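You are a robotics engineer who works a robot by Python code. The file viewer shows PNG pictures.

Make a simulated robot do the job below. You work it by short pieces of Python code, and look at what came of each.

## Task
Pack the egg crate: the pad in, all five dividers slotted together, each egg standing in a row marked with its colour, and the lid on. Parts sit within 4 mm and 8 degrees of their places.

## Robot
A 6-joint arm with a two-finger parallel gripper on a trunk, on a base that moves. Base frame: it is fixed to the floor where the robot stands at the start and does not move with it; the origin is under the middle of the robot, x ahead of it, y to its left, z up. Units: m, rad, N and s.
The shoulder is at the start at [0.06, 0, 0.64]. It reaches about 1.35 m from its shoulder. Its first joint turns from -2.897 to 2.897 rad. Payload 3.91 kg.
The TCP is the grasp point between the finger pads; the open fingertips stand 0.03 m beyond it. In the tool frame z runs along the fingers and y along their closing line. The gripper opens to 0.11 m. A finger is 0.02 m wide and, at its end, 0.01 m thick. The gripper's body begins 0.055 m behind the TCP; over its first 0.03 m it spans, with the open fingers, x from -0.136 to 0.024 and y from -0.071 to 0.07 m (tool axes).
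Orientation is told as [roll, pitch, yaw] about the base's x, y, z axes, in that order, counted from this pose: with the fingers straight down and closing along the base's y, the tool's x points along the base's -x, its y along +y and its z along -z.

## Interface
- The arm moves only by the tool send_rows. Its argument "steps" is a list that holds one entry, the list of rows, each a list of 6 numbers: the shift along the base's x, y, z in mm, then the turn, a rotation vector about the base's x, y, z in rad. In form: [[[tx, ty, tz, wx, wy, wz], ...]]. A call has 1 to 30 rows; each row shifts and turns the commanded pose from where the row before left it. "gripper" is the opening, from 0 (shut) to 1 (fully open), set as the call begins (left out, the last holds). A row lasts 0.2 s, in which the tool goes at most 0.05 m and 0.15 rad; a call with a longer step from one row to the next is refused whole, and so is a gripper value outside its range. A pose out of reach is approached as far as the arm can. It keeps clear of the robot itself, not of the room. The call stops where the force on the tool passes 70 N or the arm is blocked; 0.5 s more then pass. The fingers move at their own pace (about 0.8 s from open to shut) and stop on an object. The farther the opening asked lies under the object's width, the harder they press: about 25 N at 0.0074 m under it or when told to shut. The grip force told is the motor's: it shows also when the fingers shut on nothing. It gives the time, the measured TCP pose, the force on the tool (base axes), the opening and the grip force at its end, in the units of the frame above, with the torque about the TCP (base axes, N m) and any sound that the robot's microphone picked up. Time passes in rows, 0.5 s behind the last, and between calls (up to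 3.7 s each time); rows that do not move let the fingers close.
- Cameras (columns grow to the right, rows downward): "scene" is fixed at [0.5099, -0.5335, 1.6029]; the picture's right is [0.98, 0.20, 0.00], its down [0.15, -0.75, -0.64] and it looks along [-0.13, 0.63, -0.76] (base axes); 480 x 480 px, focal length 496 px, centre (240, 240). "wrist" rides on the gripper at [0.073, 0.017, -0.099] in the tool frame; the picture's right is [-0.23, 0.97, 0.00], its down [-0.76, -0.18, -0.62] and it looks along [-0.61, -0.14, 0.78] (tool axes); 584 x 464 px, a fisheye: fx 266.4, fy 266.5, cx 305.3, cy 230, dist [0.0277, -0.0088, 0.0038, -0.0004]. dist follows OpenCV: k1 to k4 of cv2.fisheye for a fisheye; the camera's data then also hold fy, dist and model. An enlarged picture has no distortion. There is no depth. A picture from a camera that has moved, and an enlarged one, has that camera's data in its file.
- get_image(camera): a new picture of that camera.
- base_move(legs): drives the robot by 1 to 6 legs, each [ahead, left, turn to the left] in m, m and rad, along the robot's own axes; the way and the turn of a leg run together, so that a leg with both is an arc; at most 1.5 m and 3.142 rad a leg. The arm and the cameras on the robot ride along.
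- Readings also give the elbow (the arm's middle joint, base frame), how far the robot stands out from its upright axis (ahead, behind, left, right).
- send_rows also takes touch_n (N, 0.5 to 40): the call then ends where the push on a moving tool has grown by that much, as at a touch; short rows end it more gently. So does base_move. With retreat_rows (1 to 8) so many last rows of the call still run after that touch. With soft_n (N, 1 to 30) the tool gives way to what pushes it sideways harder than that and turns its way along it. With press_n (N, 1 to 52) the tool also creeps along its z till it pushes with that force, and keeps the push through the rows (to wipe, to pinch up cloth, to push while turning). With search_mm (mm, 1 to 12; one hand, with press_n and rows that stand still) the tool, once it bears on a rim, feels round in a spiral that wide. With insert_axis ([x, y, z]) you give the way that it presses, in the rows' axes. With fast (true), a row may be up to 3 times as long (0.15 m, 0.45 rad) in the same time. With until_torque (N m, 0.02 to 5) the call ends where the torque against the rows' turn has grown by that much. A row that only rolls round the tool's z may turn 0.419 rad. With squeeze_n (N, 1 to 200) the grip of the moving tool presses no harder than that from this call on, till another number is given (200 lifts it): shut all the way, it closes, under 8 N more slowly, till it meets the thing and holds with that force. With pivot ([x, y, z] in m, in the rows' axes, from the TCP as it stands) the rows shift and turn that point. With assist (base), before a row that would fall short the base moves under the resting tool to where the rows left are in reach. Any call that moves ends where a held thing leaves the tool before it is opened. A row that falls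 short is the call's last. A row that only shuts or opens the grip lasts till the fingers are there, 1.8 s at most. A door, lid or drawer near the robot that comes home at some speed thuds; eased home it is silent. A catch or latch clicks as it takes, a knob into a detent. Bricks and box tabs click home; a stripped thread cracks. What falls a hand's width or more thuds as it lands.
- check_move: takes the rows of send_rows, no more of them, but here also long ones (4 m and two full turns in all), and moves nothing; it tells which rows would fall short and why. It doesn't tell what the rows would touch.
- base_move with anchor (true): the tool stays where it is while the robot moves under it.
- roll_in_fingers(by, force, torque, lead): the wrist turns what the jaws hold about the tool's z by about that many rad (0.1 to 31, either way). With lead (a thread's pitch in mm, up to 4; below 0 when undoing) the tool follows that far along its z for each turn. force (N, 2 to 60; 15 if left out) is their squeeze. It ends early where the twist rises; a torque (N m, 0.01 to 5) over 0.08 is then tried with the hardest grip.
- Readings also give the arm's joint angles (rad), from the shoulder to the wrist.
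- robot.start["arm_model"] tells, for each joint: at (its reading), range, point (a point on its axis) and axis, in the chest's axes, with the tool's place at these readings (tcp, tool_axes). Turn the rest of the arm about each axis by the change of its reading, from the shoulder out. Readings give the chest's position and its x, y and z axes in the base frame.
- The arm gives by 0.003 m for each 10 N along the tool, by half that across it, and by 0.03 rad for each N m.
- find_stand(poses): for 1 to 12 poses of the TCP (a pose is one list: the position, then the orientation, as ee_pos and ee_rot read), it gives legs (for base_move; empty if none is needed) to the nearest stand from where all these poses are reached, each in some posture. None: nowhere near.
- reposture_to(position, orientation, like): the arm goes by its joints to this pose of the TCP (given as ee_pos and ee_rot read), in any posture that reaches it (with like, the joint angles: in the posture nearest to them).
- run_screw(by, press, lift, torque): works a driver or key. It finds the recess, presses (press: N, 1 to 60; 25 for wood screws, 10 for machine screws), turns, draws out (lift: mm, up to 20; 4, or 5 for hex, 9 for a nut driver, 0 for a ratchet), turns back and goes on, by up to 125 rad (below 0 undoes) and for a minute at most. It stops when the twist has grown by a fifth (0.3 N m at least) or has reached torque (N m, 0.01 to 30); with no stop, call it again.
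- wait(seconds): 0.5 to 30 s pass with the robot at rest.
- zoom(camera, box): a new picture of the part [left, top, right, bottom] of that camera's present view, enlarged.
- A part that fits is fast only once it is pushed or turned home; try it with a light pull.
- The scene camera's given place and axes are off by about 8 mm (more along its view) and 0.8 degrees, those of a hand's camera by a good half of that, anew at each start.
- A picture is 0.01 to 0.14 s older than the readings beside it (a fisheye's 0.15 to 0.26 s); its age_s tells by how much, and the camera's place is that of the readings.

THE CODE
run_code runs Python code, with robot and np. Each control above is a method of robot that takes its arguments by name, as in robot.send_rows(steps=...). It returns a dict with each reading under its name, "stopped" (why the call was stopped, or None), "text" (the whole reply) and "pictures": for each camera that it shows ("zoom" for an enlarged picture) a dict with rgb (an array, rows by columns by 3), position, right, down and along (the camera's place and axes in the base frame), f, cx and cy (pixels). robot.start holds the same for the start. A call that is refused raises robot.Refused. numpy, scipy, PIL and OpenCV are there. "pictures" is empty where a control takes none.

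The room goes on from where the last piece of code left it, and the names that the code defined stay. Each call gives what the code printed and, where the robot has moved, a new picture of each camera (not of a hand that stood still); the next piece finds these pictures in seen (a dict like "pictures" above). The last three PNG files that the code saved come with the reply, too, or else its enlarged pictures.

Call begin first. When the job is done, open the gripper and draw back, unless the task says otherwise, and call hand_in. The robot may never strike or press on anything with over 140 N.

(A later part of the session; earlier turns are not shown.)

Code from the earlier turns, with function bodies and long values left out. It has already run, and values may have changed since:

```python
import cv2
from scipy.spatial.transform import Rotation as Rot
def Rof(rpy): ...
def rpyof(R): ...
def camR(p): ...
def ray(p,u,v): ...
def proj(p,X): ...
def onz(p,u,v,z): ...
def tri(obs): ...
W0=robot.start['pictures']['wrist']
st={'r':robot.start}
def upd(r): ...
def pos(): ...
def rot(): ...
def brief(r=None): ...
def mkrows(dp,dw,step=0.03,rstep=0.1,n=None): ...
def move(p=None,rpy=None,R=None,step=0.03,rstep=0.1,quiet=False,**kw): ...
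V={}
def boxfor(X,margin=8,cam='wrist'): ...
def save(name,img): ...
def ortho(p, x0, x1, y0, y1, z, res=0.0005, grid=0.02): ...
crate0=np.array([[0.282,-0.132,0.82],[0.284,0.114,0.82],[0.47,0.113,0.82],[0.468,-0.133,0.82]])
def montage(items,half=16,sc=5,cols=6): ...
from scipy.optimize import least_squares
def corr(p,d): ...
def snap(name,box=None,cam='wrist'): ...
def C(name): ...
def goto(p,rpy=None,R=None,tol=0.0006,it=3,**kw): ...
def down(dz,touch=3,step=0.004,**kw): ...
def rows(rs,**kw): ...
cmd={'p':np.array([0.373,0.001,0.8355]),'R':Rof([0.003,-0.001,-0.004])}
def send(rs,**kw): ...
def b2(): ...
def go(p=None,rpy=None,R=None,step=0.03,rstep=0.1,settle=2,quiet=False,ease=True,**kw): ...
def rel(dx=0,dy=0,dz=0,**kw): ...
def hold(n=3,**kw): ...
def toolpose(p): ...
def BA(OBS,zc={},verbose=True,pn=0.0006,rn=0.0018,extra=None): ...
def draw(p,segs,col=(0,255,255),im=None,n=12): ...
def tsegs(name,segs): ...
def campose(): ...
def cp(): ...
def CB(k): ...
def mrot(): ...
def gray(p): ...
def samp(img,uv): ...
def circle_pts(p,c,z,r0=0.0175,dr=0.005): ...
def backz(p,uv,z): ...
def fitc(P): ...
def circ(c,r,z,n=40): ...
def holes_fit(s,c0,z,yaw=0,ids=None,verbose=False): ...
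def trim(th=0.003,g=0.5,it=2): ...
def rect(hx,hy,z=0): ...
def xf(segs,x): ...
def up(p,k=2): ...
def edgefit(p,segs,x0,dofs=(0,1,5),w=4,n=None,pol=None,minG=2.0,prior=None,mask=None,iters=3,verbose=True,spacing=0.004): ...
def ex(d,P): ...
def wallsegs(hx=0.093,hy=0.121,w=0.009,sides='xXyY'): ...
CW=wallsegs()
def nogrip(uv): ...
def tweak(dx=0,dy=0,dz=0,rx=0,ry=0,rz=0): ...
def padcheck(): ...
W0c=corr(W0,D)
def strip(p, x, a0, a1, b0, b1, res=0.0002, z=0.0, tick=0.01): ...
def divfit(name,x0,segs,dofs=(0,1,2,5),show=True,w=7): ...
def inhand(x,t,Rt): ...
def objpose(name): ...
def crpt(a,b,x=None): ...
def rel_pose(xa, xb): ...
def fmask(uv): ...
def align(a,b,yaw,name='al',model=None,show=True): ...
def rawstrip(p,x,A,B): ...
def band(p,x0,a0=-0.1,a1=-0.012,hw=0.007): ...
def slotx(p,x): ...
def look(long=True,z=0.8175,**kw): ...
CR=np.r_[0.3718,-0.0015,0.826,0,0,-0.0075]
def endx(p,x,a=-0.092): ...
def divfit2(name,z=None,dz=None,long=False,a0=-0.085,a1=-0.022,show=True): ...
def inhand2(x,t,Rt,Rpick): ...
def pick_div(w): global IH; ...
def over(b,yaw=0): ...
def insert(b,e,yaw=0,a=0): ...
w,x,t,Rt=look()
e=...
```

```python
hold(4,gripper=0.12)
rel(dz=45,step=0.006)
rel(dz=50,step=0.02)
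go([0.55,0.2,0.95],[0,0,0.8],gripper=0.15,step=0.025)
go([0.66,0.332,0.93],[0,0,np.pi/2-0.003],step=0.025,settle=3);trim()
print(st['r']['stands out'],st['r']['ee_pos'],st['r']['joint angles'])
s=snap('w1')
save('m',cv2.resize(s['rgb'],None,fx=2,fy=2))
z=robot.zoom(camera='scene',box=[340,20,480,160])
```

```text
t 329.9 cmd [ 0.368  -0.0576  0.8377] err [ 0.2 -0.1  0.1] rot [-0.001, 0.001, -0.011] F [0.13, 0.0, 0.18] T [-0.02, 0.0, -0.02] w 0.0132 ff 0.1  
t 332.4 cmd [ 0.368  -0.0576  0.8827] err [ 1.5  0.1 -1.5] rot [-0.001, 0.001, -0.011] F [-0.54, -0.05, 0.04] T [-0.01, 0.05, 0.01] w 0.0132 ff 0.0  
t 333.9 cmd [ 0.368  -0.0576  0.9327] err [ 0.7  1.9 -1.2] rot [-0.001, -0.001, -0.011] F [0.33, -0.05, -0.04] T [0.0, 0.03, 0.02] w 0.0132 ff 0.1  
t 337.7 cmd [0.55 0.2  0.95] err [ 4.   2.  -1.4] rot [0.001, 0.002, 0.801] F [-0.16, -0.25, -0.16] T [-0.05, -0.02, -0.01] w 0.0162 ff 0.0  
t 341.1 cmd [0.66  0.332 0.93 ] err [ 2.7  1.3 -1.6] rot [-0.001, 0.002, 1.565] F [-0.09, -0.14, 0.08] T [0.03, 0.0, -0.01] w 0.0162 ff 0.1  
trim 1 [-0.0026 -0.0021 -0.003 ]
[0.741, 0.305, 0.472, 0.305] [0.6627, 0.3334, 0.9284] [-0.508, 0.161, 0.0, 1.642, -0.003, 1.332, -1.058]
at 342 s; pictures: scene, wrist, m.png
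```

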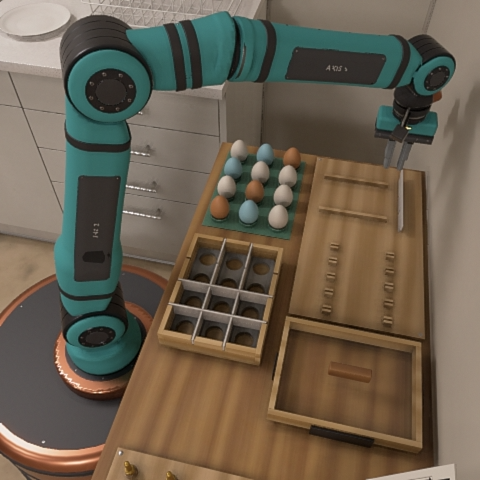

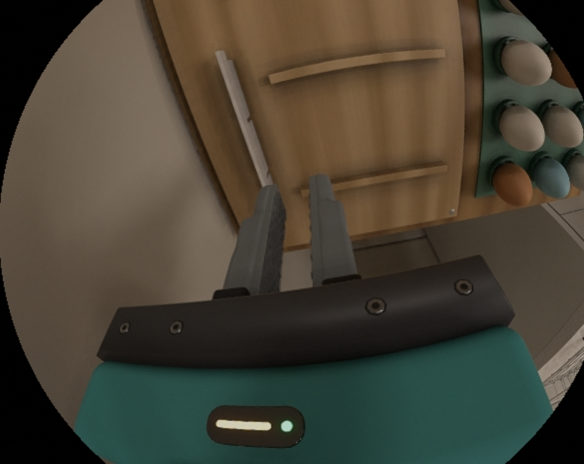

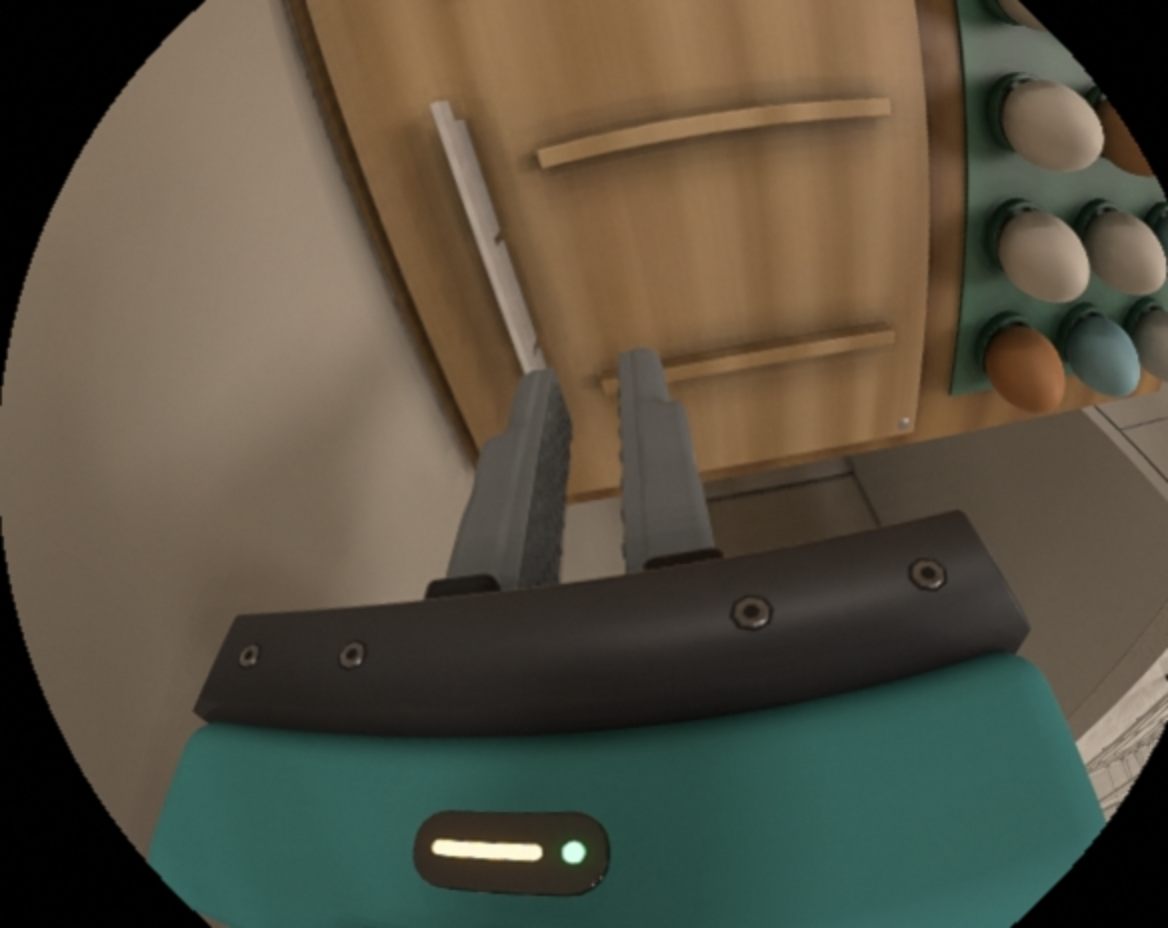

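```python
pb=CB('pb');save('m',np.hstack([cv2.resize(np.clip(pb['rgb'][504:584,300:420]*2.0,0,255).astype(np.uint8),None,fx=5,fy=5,interpolation=cv2.INTER_CUBIC),cv2.resize(np.clip(W0['rgb'][130:210,310:430]*1.6,0,255).astype(np.uint8),None,fx=5,fy=5,interpolation=cv2.INTER_CUBIC)]))
for nm,p,uv in [('pb wall',pb,(343,572)),('pb floor',pb,(357,572)),('W0 wall',W0c,(330,178)),('W0 floor',W0c,(330,166))]:
    print(nm,[onz(p,*uv,z)[:2] for z in (0,0.06,0.08,0.1)])
print('table edge',onz(s,165,50,0.781),onz(s,236,232,0.781), onz(s,142,0,0.781))
```

```text
pb wall [array([0.7974, 1.0563]), array([0.7853, 1.0125]), array([0.7813, 0.9979]), array([0.7773, 0.9834])]
pb floor [array([0.7546, 1.0665]), array([0.7449, 1.0222]), array([0.7417, 1.0074]), array([0.7385, 0.9927])]
W0 wall [array([0.8225, 0.4952]), array([0.7914, 0.4957]), array([0.7811, 0.4958]), array([0.7707, 0.496 ])]
W0 floor [array([0.7613, 0.5064]), array([0.7335, 0.5062]), array([0.7242, 0.5062]), array([0.7149, 0.5061])]
table edge [0.7596 0.2178 0.781 ] [0.7659 0.4312 0.781 ] [0.7656 0.1601 0.781 ]
at 342 s; pictures: m.png
```

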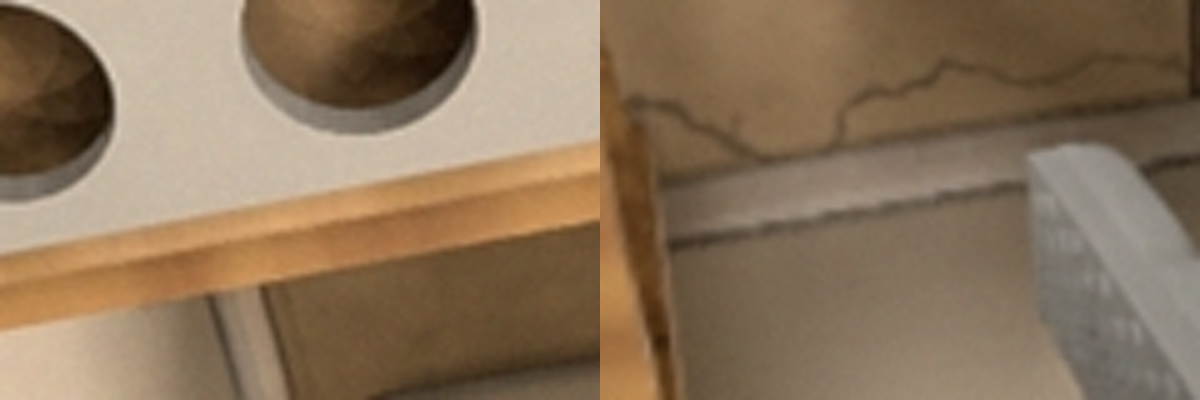

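```python
def s3fit(name):
    s=C(name)
    x=band(s,np.r_[0.7015,0.3325,0.8175,0,0,np.pi/2-0.003],-0.085,-0.03)
    d=endx(s,x)+0.092;x[:3]+=Rot.from_euler('z',x[5]).apply([d,0,0])
    t,Rt=toolpose(V[name]);print('S3',x,'tool',t,'cmd',cmd['p'])
    save('o1',strip(s,x,-0.12,0.04,-0.025,0.025,res=0.00015))
    return x,t,Rt
snap('w2',[170,20,350,200]);x,t,Rt=s3fit('w2')
TH=np.radians(12)
RT=Rot.from_euler('y',-TH).as_matrix()@Rof([0,0,x[5]])
go([0.66,0.331,0.90],R=RT,gripper=0.2,step=0.01,rstep=0.05,settle=3);trim()
print(st['r']['stands out'],st['r']['ee_pos'])
```

```text
band n 56 med 0.0
S3 [0.7024 0.3342 0.8175 0.     0.     1.5722] tool [0.6615 0.3338 0.928 ] cmd [0.66  0.332 0.93 ]
t 343.8 cmd [0.66  0.331 0.9  ] err [ 4.  -0.1 -1.3] rot [-0.211, 0.002, 1.57] F [0.06, 0.02, -0.16] T [0.01, 0.01, 0.0] w 0.0221 ff 0.1  
trim 0 [-0.0018 -0.0011 -0.0018]
[0.723, 0.305, 0.47, 0.305] [0.664, 0.3309, 0.8987]
at 344 s; pictures: scene, wrist, o1.png
```

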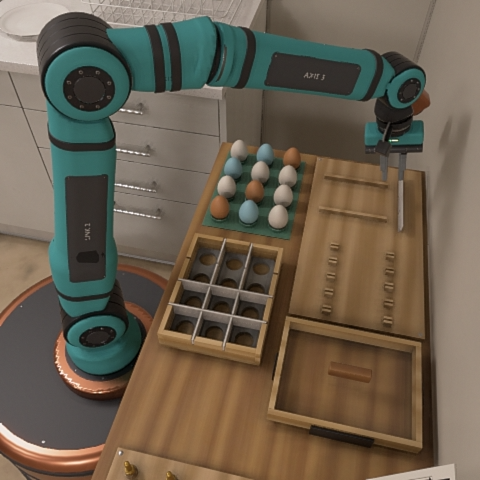

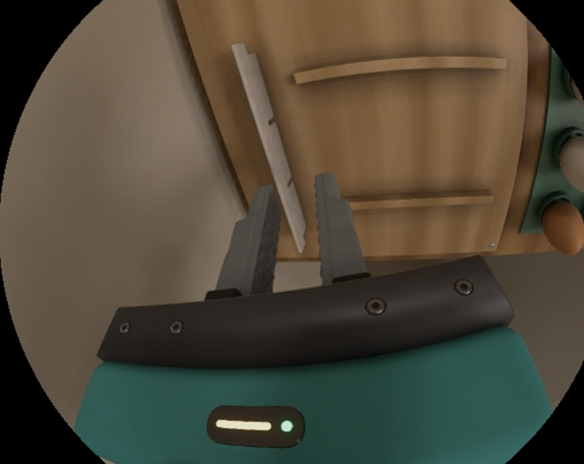

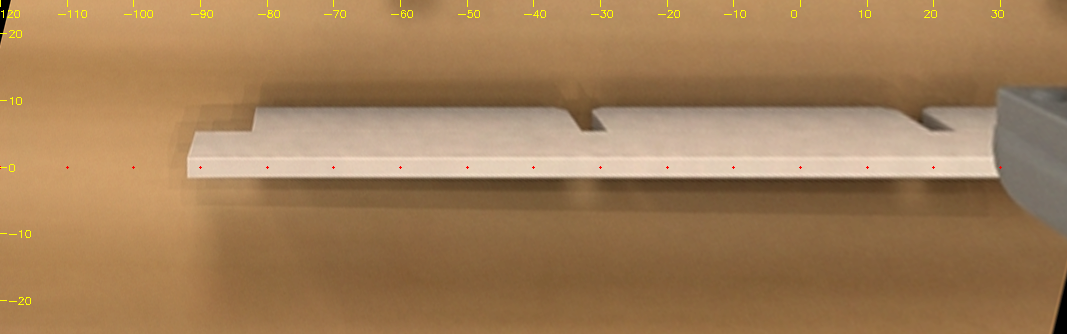

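```python
zt=RT[:,2]
def s3target(x): return np.array([x[0],x[1],0.795])-zt*0.0325
tg=s3target(x);print(tg)
go(tg-zt*0.05-[0.003,0.001,0],step=0.008)
go(tg-zt*0.03-[0.003,0.001,0],step=0.004,settle=3)
snap('w3',[190,0,410,230]);x,t,Rt=s3fit('w3');need=s3target(x)-t;print('need tool frame',Rt.T@need*1000, need*1000, st['r']['stands out'])
```

```text
[0.6956 0.3342 0.8268]
t 345.7 cmd [0.6822 0.3332 0.8757] err [ 1.3 -0.5  0.2] rot [-0.209, 0.002, 1.57] F [-0.01, -0.23, 0.08] T [-0.01, -0.02, -0.03] w 0.0221 ff 0.0  
t 347.8 cmd [0.6864 0.3332 0.8561] err [ 2.3  1.3 -1.3] rot [-0.211, 0.002, 1.57] F [0.15, -0.14, -0.34] T [0.01, 0.03, -0.01] w 0.0221 ff 0.1  
band n 56 med 0.0
S3 [0.7036 0.3323 0.8175 0.     0.     1.5741] tool [0.6883 0.3326 0.8549] cmd [0.6864 0.3332 0.8561]
need tool frame [ 0.1372 -2.3635 29.2257] [  8.4751  -0.2722 -28.0666] [0.748, 0.305, 0.472, 0.305]
at 348 s; pictures: scene, wrist, o1.png
```

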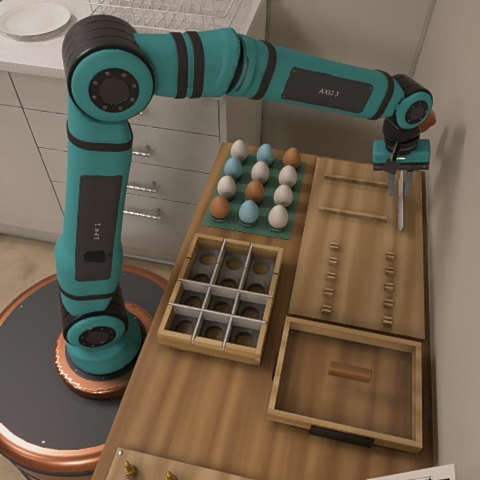

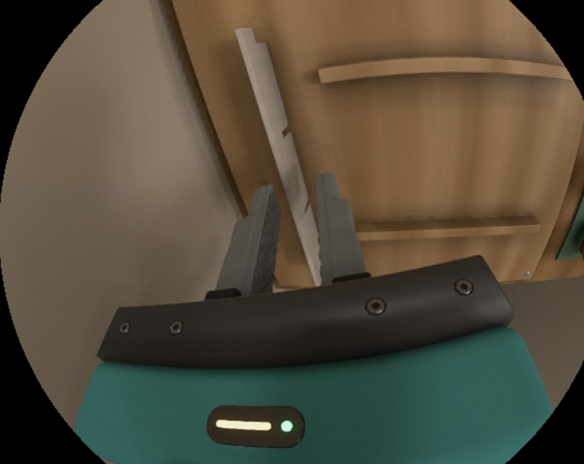

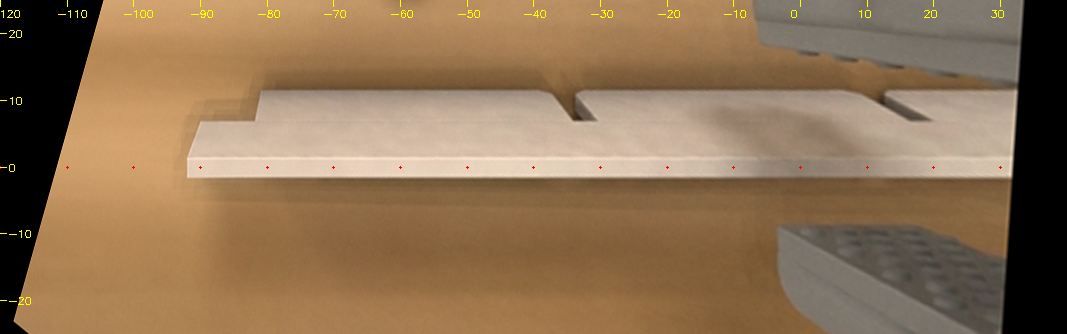

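```python
rel(dx=need[0]*1000-0.7,dy=need[1]*1000,dz=need[2]*1000,step=0.003,touch_n=2,ease=False)
snap('w3',[190,0,410,230]);x,t,Rt=s3fit('w3');need=s3target(x)-t;print('need tool frame',Rt.T@need*1000, need*1000, st['r']['stands out'])
```

```text
t 350.4 cmd [0.6941 0.333  0.8281] err [ 2.5  0.1 -1.3] rot [-0.211, 0.002, 1.57] F [0.01, 0.0, 0.0] T [0.01, 0.01, -0.02] w 0.0221 ff 0.1  
band n 56 med 0.0
S3 [0.7039 0.3342 0.8175 0.     0.     1.5735] tool [0.6967 0.3337 0.8278] cmd [0.6941 0.333  0.8281]
need tool frame [-0.5047 -0.3055  1.1015] [ 0.5302  0.5007 -1.0148] [0.756, 0.305, 0.471, 0.305]
at 350 s; pictures: scene, wrist, o1.png
```

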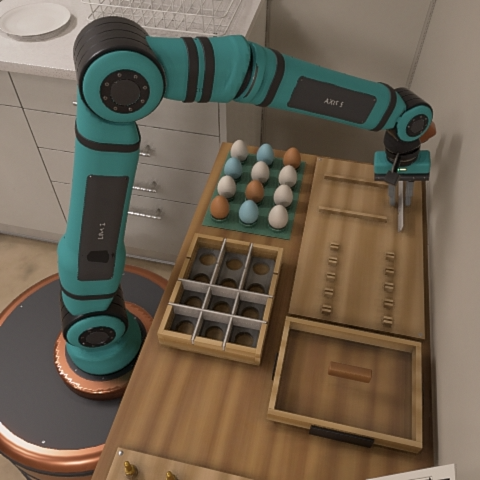

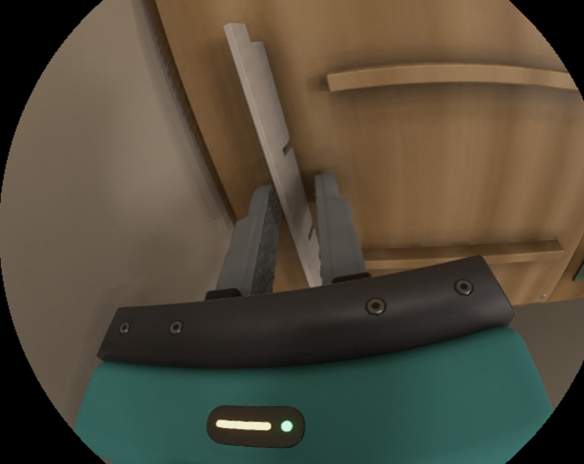

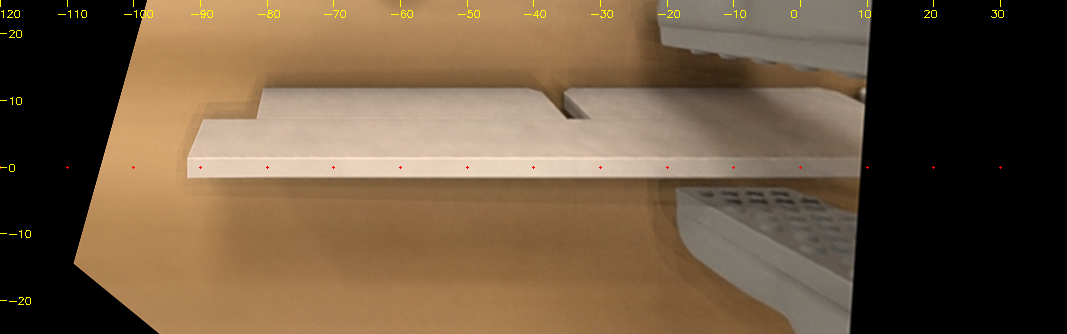

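```python
Rp=mrot()
hold(3,gripper=0.13);hold(3,gripper=0.08);hold(3,gripper=0.045)
hold(4,gripper=0.0,squeeze_n=25);hold(2)
rel(dx=-3,dz=15,step=0.003,ease=False)
rel(dx=-25,dz=60,step=0.01)
go([0.58,0.30,0.92],[0,0,np.pi/2],step=0.015,rstep=0.05)
go([0.55,0.2,0.92],[0,0,0],step=0.015,settle=3);trim()
snap('dz',[190,0,410,230]);x,t,Rt=divfit2('dz',dz=-0.011)
z=robot.zoom(camera='scene',box=[290,160,400,270])
```

```text
t 351.4 cmd [0.6941 0.333  0.8281] err [ 2.5  0.3 -1.3] rot [-0.209, 0.002, 1.57] F [-0.02, -0.2, 0.11] T [0.02, -0.01, -0.02] w 0.0143 ff 0.1  
t 352.4 cmd [0.6941 0.333  0.8281] err [ 2.4  0.6 -1.4] rot [-0.208, 0.002, 1.569] F [-0.01, 0.14, 0.26] T [-0.02, 0.03, 0.0] w 0.0087 ff 0.0  
t 353.2 cmd [0.6941 0.333  0.8281] err [ 2.5  0.3 -0.9] rot [-0.206, 0.001, 1.569] F [-0.26, -0.18, 0.03] T [0.01, -0.01, 0.01] w 0.0048 ff 0.1  
t 354.4 cmd [0.6941 0.333  0.8281] err [ 2.6  0.  -1. ] rot [-0.205, 0.001, 1.571] F [0.31, 0.46, 1.12] T [0.1, -0.04, -0.01] w 0.0025 ff 24.5  
t 354.9 cmd [0.6941 0.333  0.8281] err [ 2.6 -0.1 -1. ] rot [-0.205, 0.001, 1.571] F [0.46, 0.32, 1.91] T [0.15, -0.06, -0.05] w 0.0025 ff 24.7  
t 356.6 cmd [0.6911 0.333  0.8431] err [ 2.4 -0.6 -1.4] rot [-0.205, 0.005, 1.571] F [-0.28, 0.02, -0.26] T [0.01, -0.03, 0.0] w 0.0025 ff 24.5  
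t 358.9 cmd [0.6661 0.333  0.9031] err [ 3.4 -1.2  0.3] rot [-0.205, 0.005, 1.571] F [-0.23, -0.14, -0.14] T [0.0, 0.03, 0.0] w 0.0025 ff 24.8  
t 361.2 cmd [0.58 0.3  0.92] err [1.9 0.6 0.4] rot [0.002, 0.003, 1.575] F [-0.16, 0.02, -0.16] T [0.01, -0.01, 0.0] w 0.0025 ff 25.5  
t 365.5 cmd [0.55 0.2  0.92] err [ 1.4 -0.7 -0.9] rot [-0.004, 0.002, -0.004] F [0.28, -0.19, 0.17] T [-0.01, 0.01, -0.03] w 0.0025 ff 25.2  
trim 2 [ 0.0053 -0.0027  0.0058]
band n 63 med 0.0
tool [0.5526 0.1983 0.9206] [ 0.0055 -0.0014  0.0065] obj [0.5532 0.1978 0.9096 0.     0.     0.0055] obj-tool mm [  0.6  -0.6 -11. ] dyaw -0.0011
at 367 s; pictures: scene, wrist, o1.png
```

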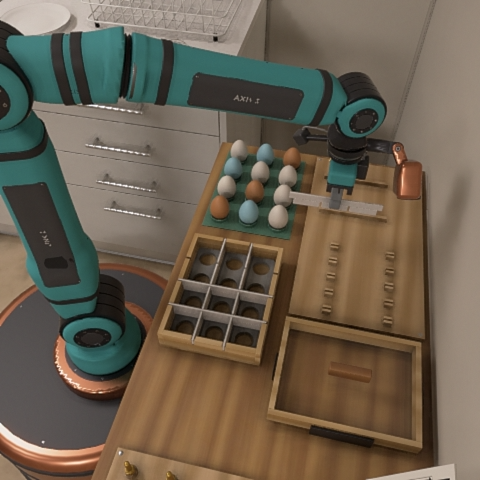

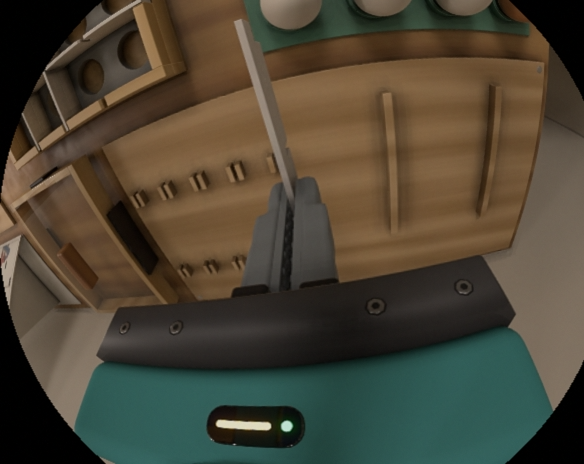

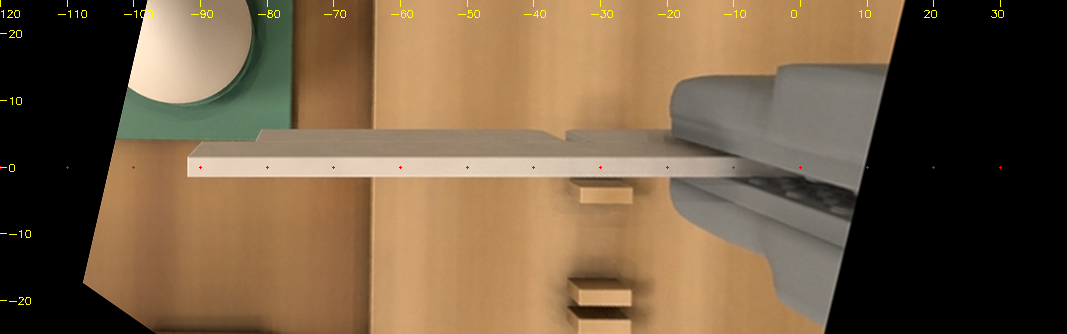

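```python
IH=inhand2(x,t,Rt,Rof([0,0.002,0]));print(IH)
e=over(0.056)
if max(abs(e[0]),abs(e[1]))<1.0 and abs(e[5])<0.008:
    e=insert(0.056,e)
```

```text
(array([-0.0006, -0.0006,  0.011 ]), array([[-1.    , -0.0011,  0.002 ],
       [-0.0011,  1.    ,  0.    ],
       [-0.002 , -0.    , -1.    ]]))
t 370.9 cmd [0.3722 0.0535 0.92  ] err [ 1.2  0.8 -0.2] rot [-0.002, -0.005, -0.001] F [0.15, -0.16, -0.2] T [0.02, -0.02, 0.03] w 0.0025 ff 24.7  
trim 2 [-0.0004 -0.0036 -0.0024]
t 374.5 cmd [0.3722 0.0535 0.876 ] err [ 2.2  0.2 -0.1] rot [0.001, -0.004, -0.011] F [-0.15, 0.0, -0.34] T [0.0, -0.01, 0.01] w 0.0025 ff 25.2  
fit [ 0.3723 -0.0009  0.8251  0.0012 -0.0008 -0.0081] n 472 inl 364 med 0.25
offset mm [ 2.74 -2.41 39.1 ] rot [-0.0023 -0.0042 -0.0026]
fit [ 0.3705 -0.0009  0.826   0.0016 -0.0015 -0.0075] n 450 inl 357 med 0.25
offset mm [ 1.06 -0.99 38.46] rot [-0.0016 -0.0038 -0.003 ]
fit [ 0.3724 -0.0003  0.8258  0.0024 -0.0021 -0.0082] n 439 inl 344 med 0.25
offset mm [ 0.66 -0.31 37.67] rot [-0.0017 -0.0037 -0.0032]
fit [ 0.3719 -0.0005  0.8258  0.0016 -0.0019 -0.0083] n 439 inl 346 med 0.25
offset mm [ 0.12 -0.62 37.83] rot [-0.0018 -0.0031 -0.0034]
fit [ 0.372  -0.0006  0.8257  0.001  -0.0025 -0.0083] n 449 inl 339 med 0.25
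offset mm [-0.19 -0.93 38.08] rot [-0.0012 -0.0026 -0.0035]
t 380.4 cmd [0.3695 0.0567 0.8709] err [ 2.2  0.1 -0.2] rot [0.001, -0.004, -0.011] F [0.37, -0.03, -0.09] T [-0.02, 0.02, 0.04] w 0.0025 ff 24.8  
fit [ 0.3718 -0.001   0.8245  0.0008 -0.0024 -0.0079] n 426 inl 329 med 0.25
offset mm [ 0.05  0.33 33.41] rot [-0.0024 -0.0022 -0.0034]
t 382.4 cmd [0.3695 0.0565 0.8615] err [ 2.9 -0.7 -0.4] rot [0.001, -0.004, -0.011] F [-0.2, 0.28, -0.33] T [-0.01, -0.02, -0.03] w 0.0025 ff 25.1  
fit [ 0.3709 -0.0024  0.8267  0.0015 -0.0028 -0.0086] n 414 inl 312 med 0.25
offset mm [ 0.66 -0.23 24.09] rot [-0.003  -0.003  -0.0032]
t 384.0 cmd [0.3691 0.0565 0.8544] err [ 1.  -0.4 -0.3] rot [0.001, -0.004, -0.011] F [0.21, 0.39, -0.39] T [0.0, 0.0, 0.02] w 0.0025 ff 24.6  
fit [ 0.3716 -0.0021  0.826   0.0013 -0.0037 -0.0083] n 397 inl 295 med 0.25
offset mm [ 0.28 -0.23 16.45] rot [-0.0029 -0.0012 -0.0037]
t 385.8 cmd [0.3691 0.0565 0.846 ] err [ 1.  -0.4 -1. ] rot [0.001, -0.004, -0.011] F [-0.52, -0.24, 0.16] T [0.01, 0.0, 0.0] w 0.0025 ff 25.2  
fit [ 0.3719 -0.0003  0.8264  0.002  -0.0028 -0.0076] n 389 inl 278 med 0.26
offset mm [-0.85 -0.48  8.02] rot [-0.002  -0.0023 -0.0032]
t 388.1 cmd [0.3695 0.0567 0.8371] err [2.4 0.4 0.1] rot [0.001, -0.004, -0.011] F [-0.2, -0.1, -0.2] T [0.01, -0.04, 0.0] w 0.0025 ff 25.2 STOP stopped in row 9: the force on the tool changed by as much as was asked; the commanded pose now lies on the row's line, as far along as the tool got 
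fit [ 0.3716 -0.0015  0.8253  0.0009 -0.0044 -0.0075] n 370 inl 269 med 0.25
offset mm [ 0.28  0.08 -0.68] rot [-0.0026 -0.0015 -0.0038]
at 388 s; pictures: scene, wrist, m.png
```

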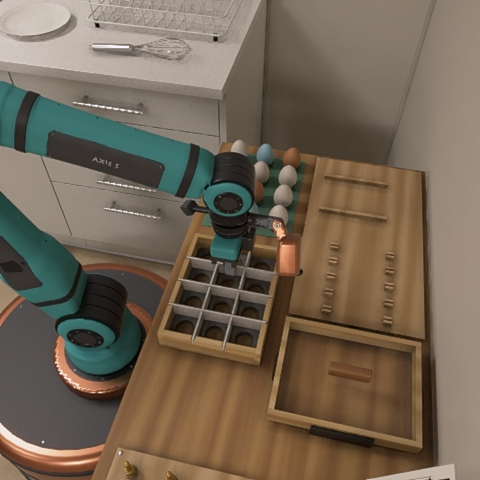

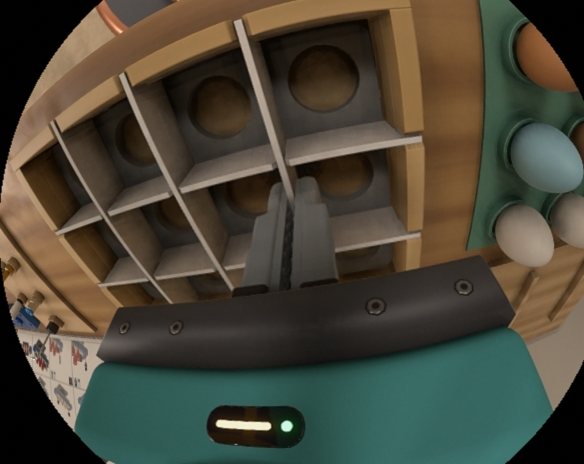

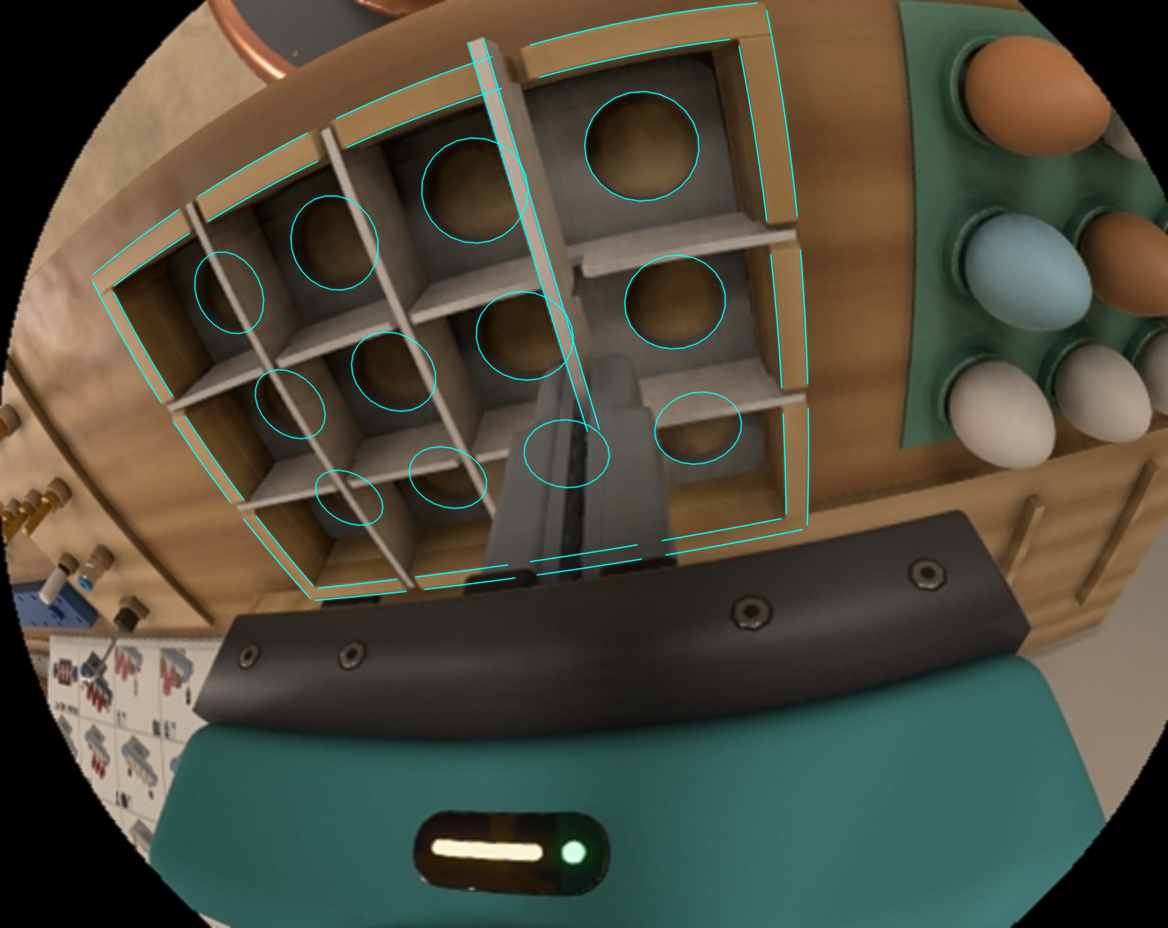

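```python
hold(4,gripper=0.12)
rel(dz=45,step=0.006)
go([0.42,0.0,0.96],[0,0,-0.008],step=0.02,settle=4)
s=snap('a3',boxfor(crate0))
xc=edgefit(s,CW,CR,dofs=range(6),w=6,iters=4,prior=[0.003,0.003,0.002,0.003,0.003,0.005])
xr=xc.copy();xr[5]+=np.pi/2
save('o1',strip(s,xr,-0.13,0.13,-0.1,0.1,res=0.00025,tick=0.028))
z=robot.zoom(camera='scene',box=[150,220,300,370]);save('o2',z['pictures']['zoom']['rgb'])
eggbox=np.array([[0.28,0.17,0.8],[0.48,0.17,0.8],[0.28,0.45,0.8],[0.48,0.45,0.8]])
go([0.43,0.29,1.0],[0,0,0],step=0.02,settle=4)
s=snap('e1',boxfor(eggbox));save('o3',s['rgb'])
```

```text
t 389.3 cmd [0.3695 0.0567 0.8371] err [2.1 0.2 0.2] rot [0.001, -0.002, -0.011] F [0.24, 0.0, 0.04] T [0.03, -0.01, 0.01] w 0.0132 ff 0.0  
t 391.8 cmd [0.3695 0.0567 0.8821] err [ 0.   0.  -1.2] rot [0.001, -0.004, -0.011] F [-0.2, -0.16, -0.14] T [0.02, 0.01, 0.05] w 0.0132 ff 0.1  
t 394.3 cmd [0.42 0.   0.96] err [ 1.2  0.8 -1.6] rot [0.001, -0.002, -0.011] F [-0.16, 0.02, 0.5] T [0.01, -0.02, 0.0] w 0.0132 ff 0.2  
fit [ 0.3726 -0.0016  0.826   0.0019 -0.0019 -0.0085] n 339 inl 333 med 0.02
t 398.6 cmd [0.43 0.29 1.  ] err [ 2.9 -0.7  0.4] rot [0.001, -0.001, -0.001] F [0.25, 0.18, 0.04] T [-0.02, -0.02, -0.03] w 0.0132 ff 0.1
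at 399 s; pictures: scene, wrist, o1.png, o2.png, o3.png
```

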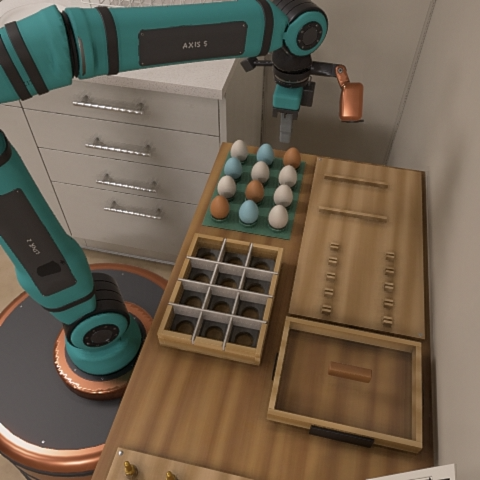

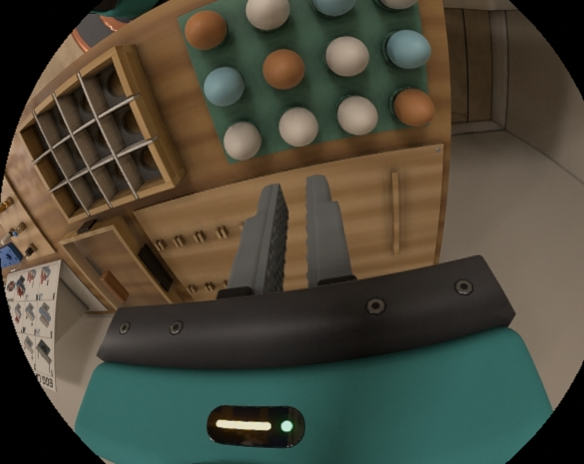

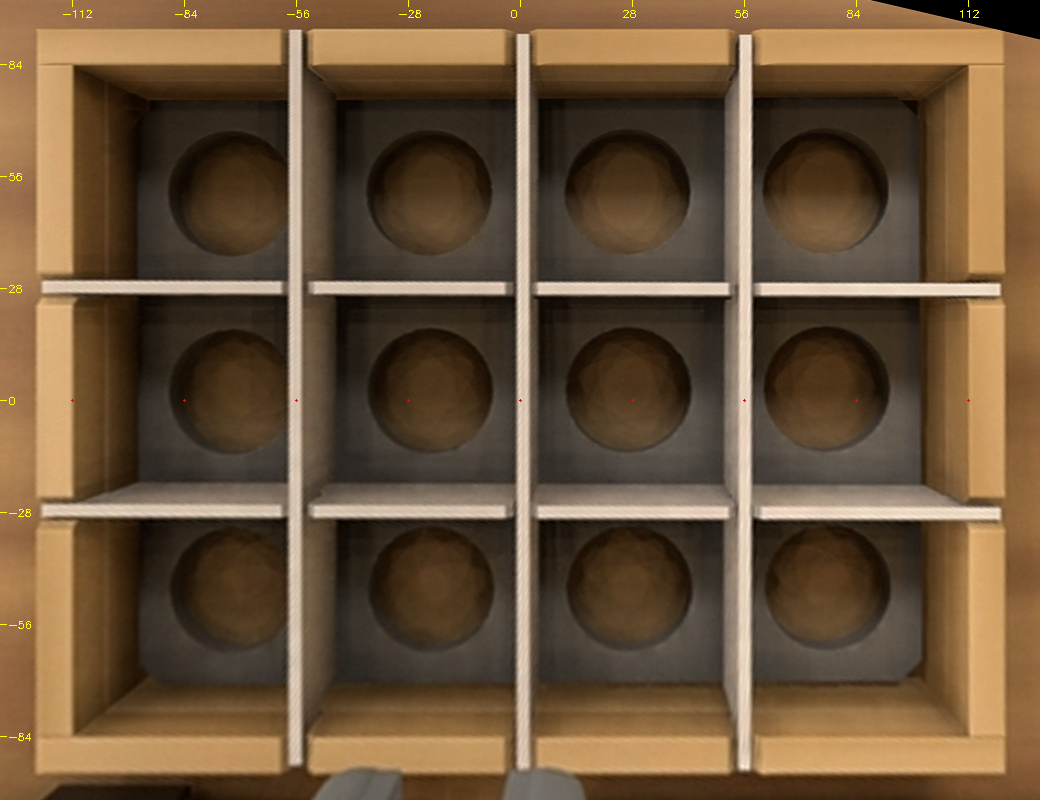

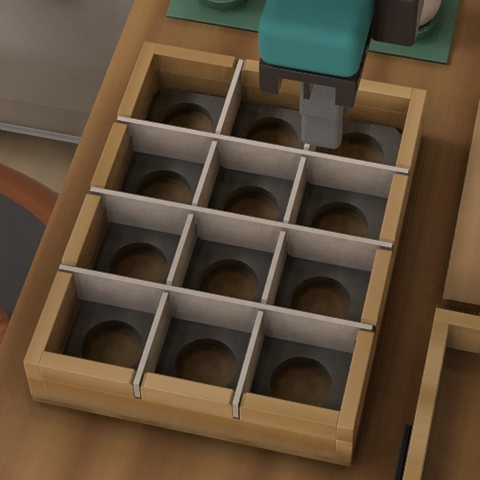

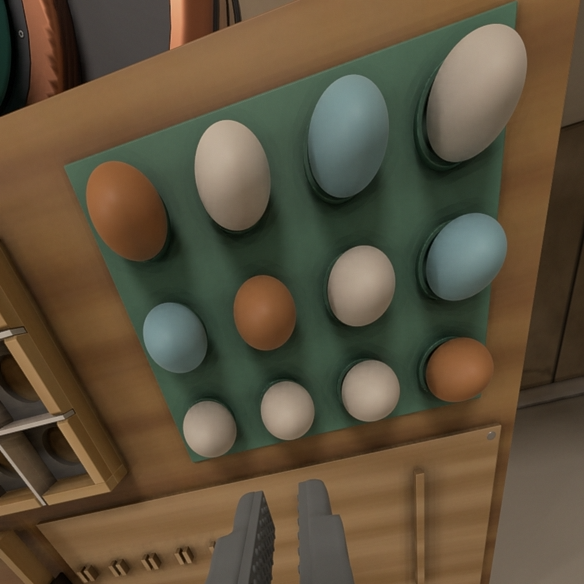

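```python
go([0.38,0.20,0.97],[0,0,np.pi/2],step=0.025,gripper=1.0)
Rv=Rot.from_euler('x',0.55).as_matrix()@Rof([0,0,np.pi/2])
print(robot.check_move(steps=[[[0,-110,-60,0.55,0,0]]])['text'])
go([0.38,0.10,0.905],R=Rv,step=0.015,rstep=0.07,settle=4)
s=snap('e2',boxfor([[0.29,0.18,0.78],[0.47,0.18,0.78],[0.29,0.18,0.85],[0.47,0.18,0.85],[0.38,0.4,0.85]]))
s=snap('e2c',boxfor([[0.35,0.19,0.78],[0.41,0.19,0.78],[0.35,0.23,0.85],[0.41,0.23,0.85]]))
```

```text
t 402.7 cmd [0.38 0.2  0.97] err [ 4.  -0.1  0.9] rot [0.002, 0.003, 1.574] F [0.12, -0.55, -0.02] T [0.02, 0.0, 0.01] w 0.1101 ff 0.0  
every row is in reach
t 405.6 cmd [0.38  0.1   0.905] err [ 2.7 -0.5  0.1] rot [-0.004, -0.551, 1.573] F [-0.04, -0.19, -0.04] T [0.0, 0.01, -0.02] w 0.1101 ff 0.1
at 406 s; pictures: scene, wrist, 507_zoom.png, 509_zoom.png
```

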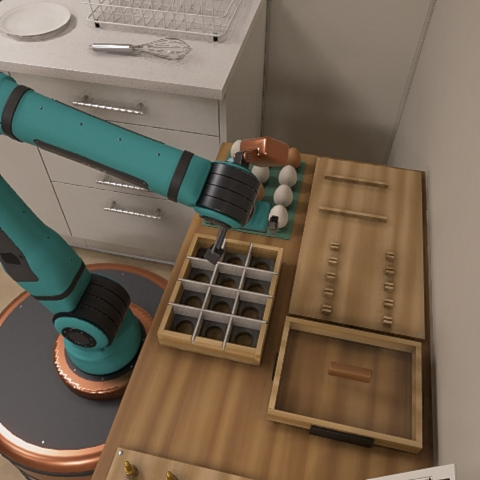

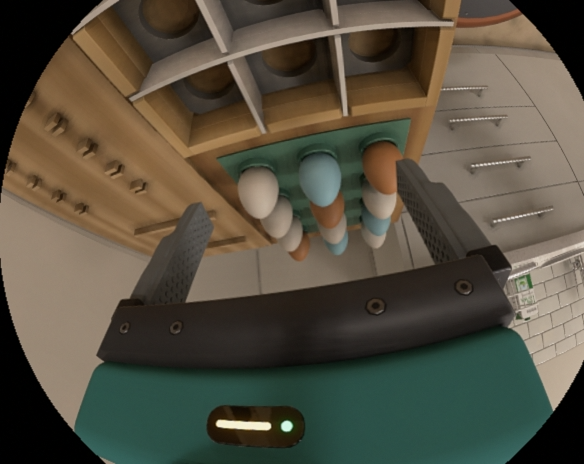

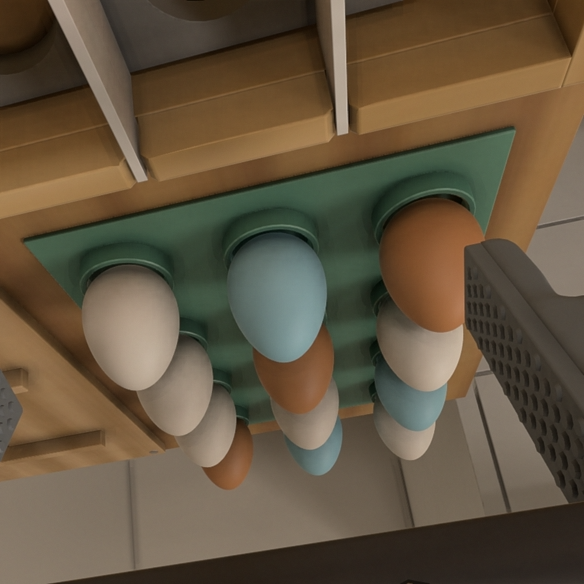

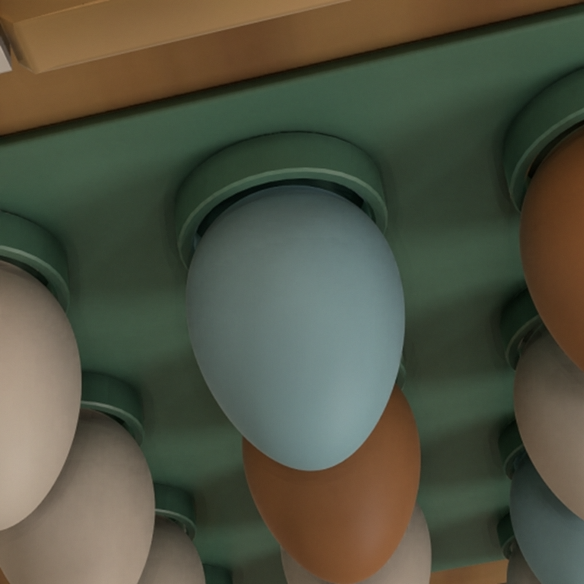

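```python
def eggpts(c,a,b,k,nt=60,na=72):
    ph=np.linspace(0.01,np.pi-0.01,nt);t=np.cos(ph);r=a*np.sin(ph)*(1-k*t);an=np.linspace(0,2*np.pi,na,endpoint=False)
    return np.stack([c[0]+np.outer(r,np.cos(an)),c[1]+np.outer(r,np.sin(an)),c[2]+np.outer(b*t,np.ones(na))],-1).reshape(-1,3)
ANG=np.linspace(0,2*np.pi,72,endpoint=False);NN=np.c_[np.cos(ANG),np.sin(ANG)]
def support(p,c,a,b,k):
    uv=proj(p,eggpts(c,a,b,k));d=uv@NN.T;j=d.argmax(0);return uv[j],d.max(0)
def eggedges(p,c,sh,w,mask=None):
    uv,h=support(p,c,*sh);g=cv2.GaussianBlur(p['rgb'].astype(np.float32),(0,0),0.7)
    o=np.arange(-w-1,w+1.01,0.25);I=samp(g,uv[:,None]+NN[:,None]*o[None,:,None])
    G=np.linalg.norm(I[:,4:]-I[:,:-4],axis=-1);oo=o[2:-2];j=G.argmax(1)
    H,W=g.shape[:2]
    ok=(G.max(1)>4)&(j>0)&(j<len(oo)-1)&(uv[:,0]>w+2)&(uv[:,0]<W-w-2)&(uv[:,1]>w+2)&(uv[:,1]<H-w-2)
    if mask is not None: ok&=mask(uv)
    return ok,h+oo[j]
def eggfit(views,c,sh,free,ws=(10,5,3),mask=None,verbose=True):
    x=np.r_[c,sh]
    for w in ws:
        E=[eggedges(p,x[:3],x[3:],w*m,mask) for p,m in views];xi=x.copy()
        def f(y):
            xx=xi.copy();xx[free]=y
            return np.concatenate([(support(p,xx[:3],*xx[3:])[1]-h)[ok]/(0.5*m) for (p,m),(ok,h) in zip(views,E)])
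        r=least_squares(f,x[free],loss='cauchy',x_scale=np.array([.001]*5+[.05])[free],diff_step=1e-4);x[free]=r.x
    if verbose: print('egg',x,'n',len(r.fun),'inl',(np.abs(r.fun)<1.5).sum())
    return x,len(r.fun),(np.abs(r.fun)<1.5).sum()
def drawegg(p,x,im=None):
    im=p['rgb'].copy() if im is None else im
    uv,_=support(p,x[:3],*x[3:]);cv2.polylines(im,[np.round((uv-0.5)*16).astype(np.int32)],True,(0,255,255),1,cv2.LINE_AA,4);return im
e1,e2,e2c=C('e1'),C('e2'),C('e2c')
c0,_=tri([(e1,175,338),(e2c,297,325)]);print(c0,_)
xe,_,_=eggfit([(e2c,2),(e1,0.7)],c0,(0.0215,0.0285,0.1),[0,1,2,3,4,5],ws=(10,6,4,3))
save('m',np.hstack([drawegg(e2c,xe),drawegg(e1,xe)]))
t_=np.linspace(-1,1,29);print(np.c_[(t_+1)*xe[4],xe[3]*np.sqrt(1-t_**2)*(1-xe[5]*t_)]*1000, 'bottom',xe[2]-xe[4])
```

```text
[0.3734 0.2199 0.8103] [1.2, 1.2]
egg [0.3734 0.2187 0.8122 0.0205 0.0298 0.3111] n 129 inl 95
[[ 0.      0.    ]
 [ 2.1257  9.8167]
 [ 4.2515 13.3884]
 [ 6.3772 15.7969]
 [ 8.503  17.553 ]
 [10.6287 18.8623]
 [12.7545 19.8342]
 [14.8802 20.5358]
 [17.006  21.0126]
 [19.1317 21.297 ]
 [21.2575 21.4132]
 [23.3832 21.3801]
 [25.509  21.2127]
 [27.6347 20.9229]
 [29.7605 20.5205]
 [31.8862 20.0132]
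 [34.012  19.4073]
 [36.1377 18.7074]
 [38.2635 17.9169]
 [40.3892 17.0373]
 [42.515  16.0682]
 [44.6407 15.0066]
 [46.7665 13.8461]
 [48.8922 12.5745]
 [51.018  11.1697]
 [53.1437  9.5906]
 [55.2695  7.7509]
 [57.3952  5.4158]
 [59.521   0.    ]] bottom 0.7824556700926584
at 406 s; pictures: m.png
```

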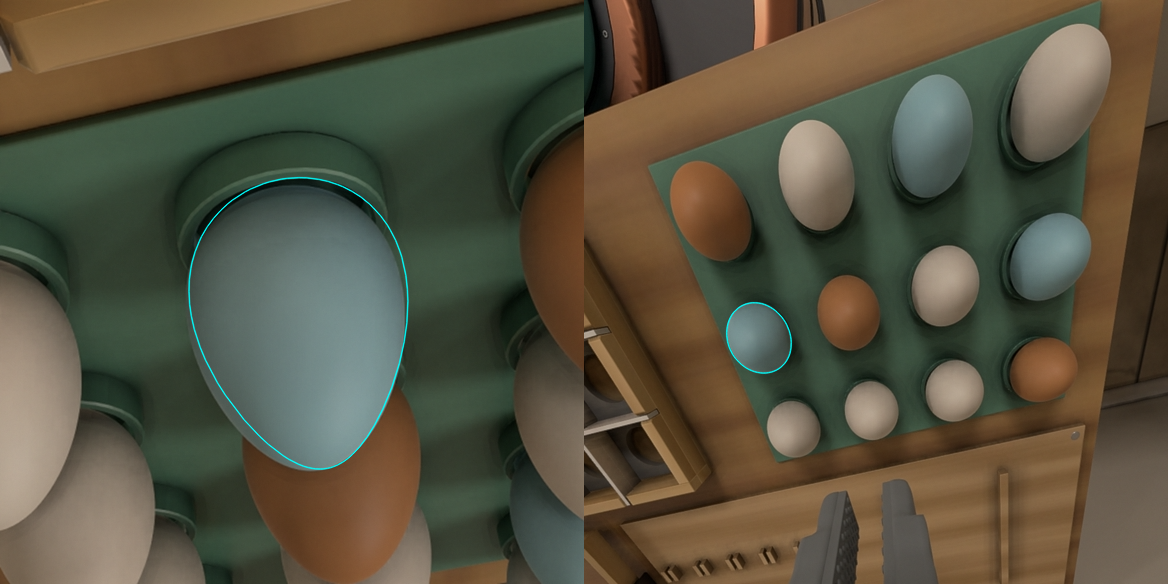

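```python
from scipy import ndimage as ndi
def blob(p,seed,fn):
    im=cv2.GaussianBlur(p['rgb'].astype(np.float32),(0,0),0.8);m=ndi.binary_opening(fn(im),iterations=2)
    l,_=ndi.label(m);m=ndi.binary_fill_holes(l==l[int(seed[1]),int(seed[0])])
    v,u=np.nonzero(m);return (np.c_[u+0.5,v+0.5]@NN.T).max(0)+0.3,m
isblue=lambda im:(im[...,2]>im[...,1]*0.93)&(im[...,2]>im[...,0]*1.05)&(im[...,2]>30)
h1,m1=blob(e2c,(297,325),isblue);h2,m2=blob(e1,(175,338),isblue)
def f(x):
    return np.r_[(support(e2c,x[:3],*x[3:6])[1]-h1)/1.0,(support(e1,x[:3]+x[6:9],*x[3:6])[1]-h2)/0.5,x[6:9]/0.001]
r=least_squares(f,np.r_[c0,0.0215,0.0285,0.1,0,0,0],x_scale=[.001]*5+[.05]+[.001]*3,diff_step=None,loss='soft_l1');xe=r.x[:6];print(r.x,np.sqrt(np.mean(r.fun**2)))
save('m',np.hstack([drawegg(e2c,xe),drawegg(e1,xe)]))
t_=np.linspace(-1,1,29);print(np.c_[(t_+1)*xe[4],xe[3]*np.sqrt(1-t_**2)*(1-xe[5]*t_)].T*1000, 'bottom',xe[2]-xe[4])
```

```text
[ 0.3735  0.2157  0.8137  0.0198  0.0291  0.1287 -0.0017  0.0005 -0.0101] 5.025014574315288
[[ 0.      2.0757  4.1514  6.227   8.3027 10.3784 12.4541 14.5297 16.6054 18.6811 20.7568 22.8324 24.9081 26.9838 29.0595 31.1351 33.2108 35.2865
  37.3622 39.4378 41.5135 43.5892 45.6649 47.7406 49.8162 51.8919 53.9676 56.0433 58.1189]
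 [ 0.      8.2462 11.3499 13.5179 15.166  16.4594 17.4842 18.2929 18.9198 19.3889 19.7177 19.9192 20.0031 19.9767 19.8454 19.6127 19.2806 18.8496
  18.3186 17.6843 16.9412 16.0803 15.0881 13.9432 12.6117 11.0344  9.094   6.4852  0.    ]] bottom 0.784686227758591
at 406 s; pictures: m.png
```

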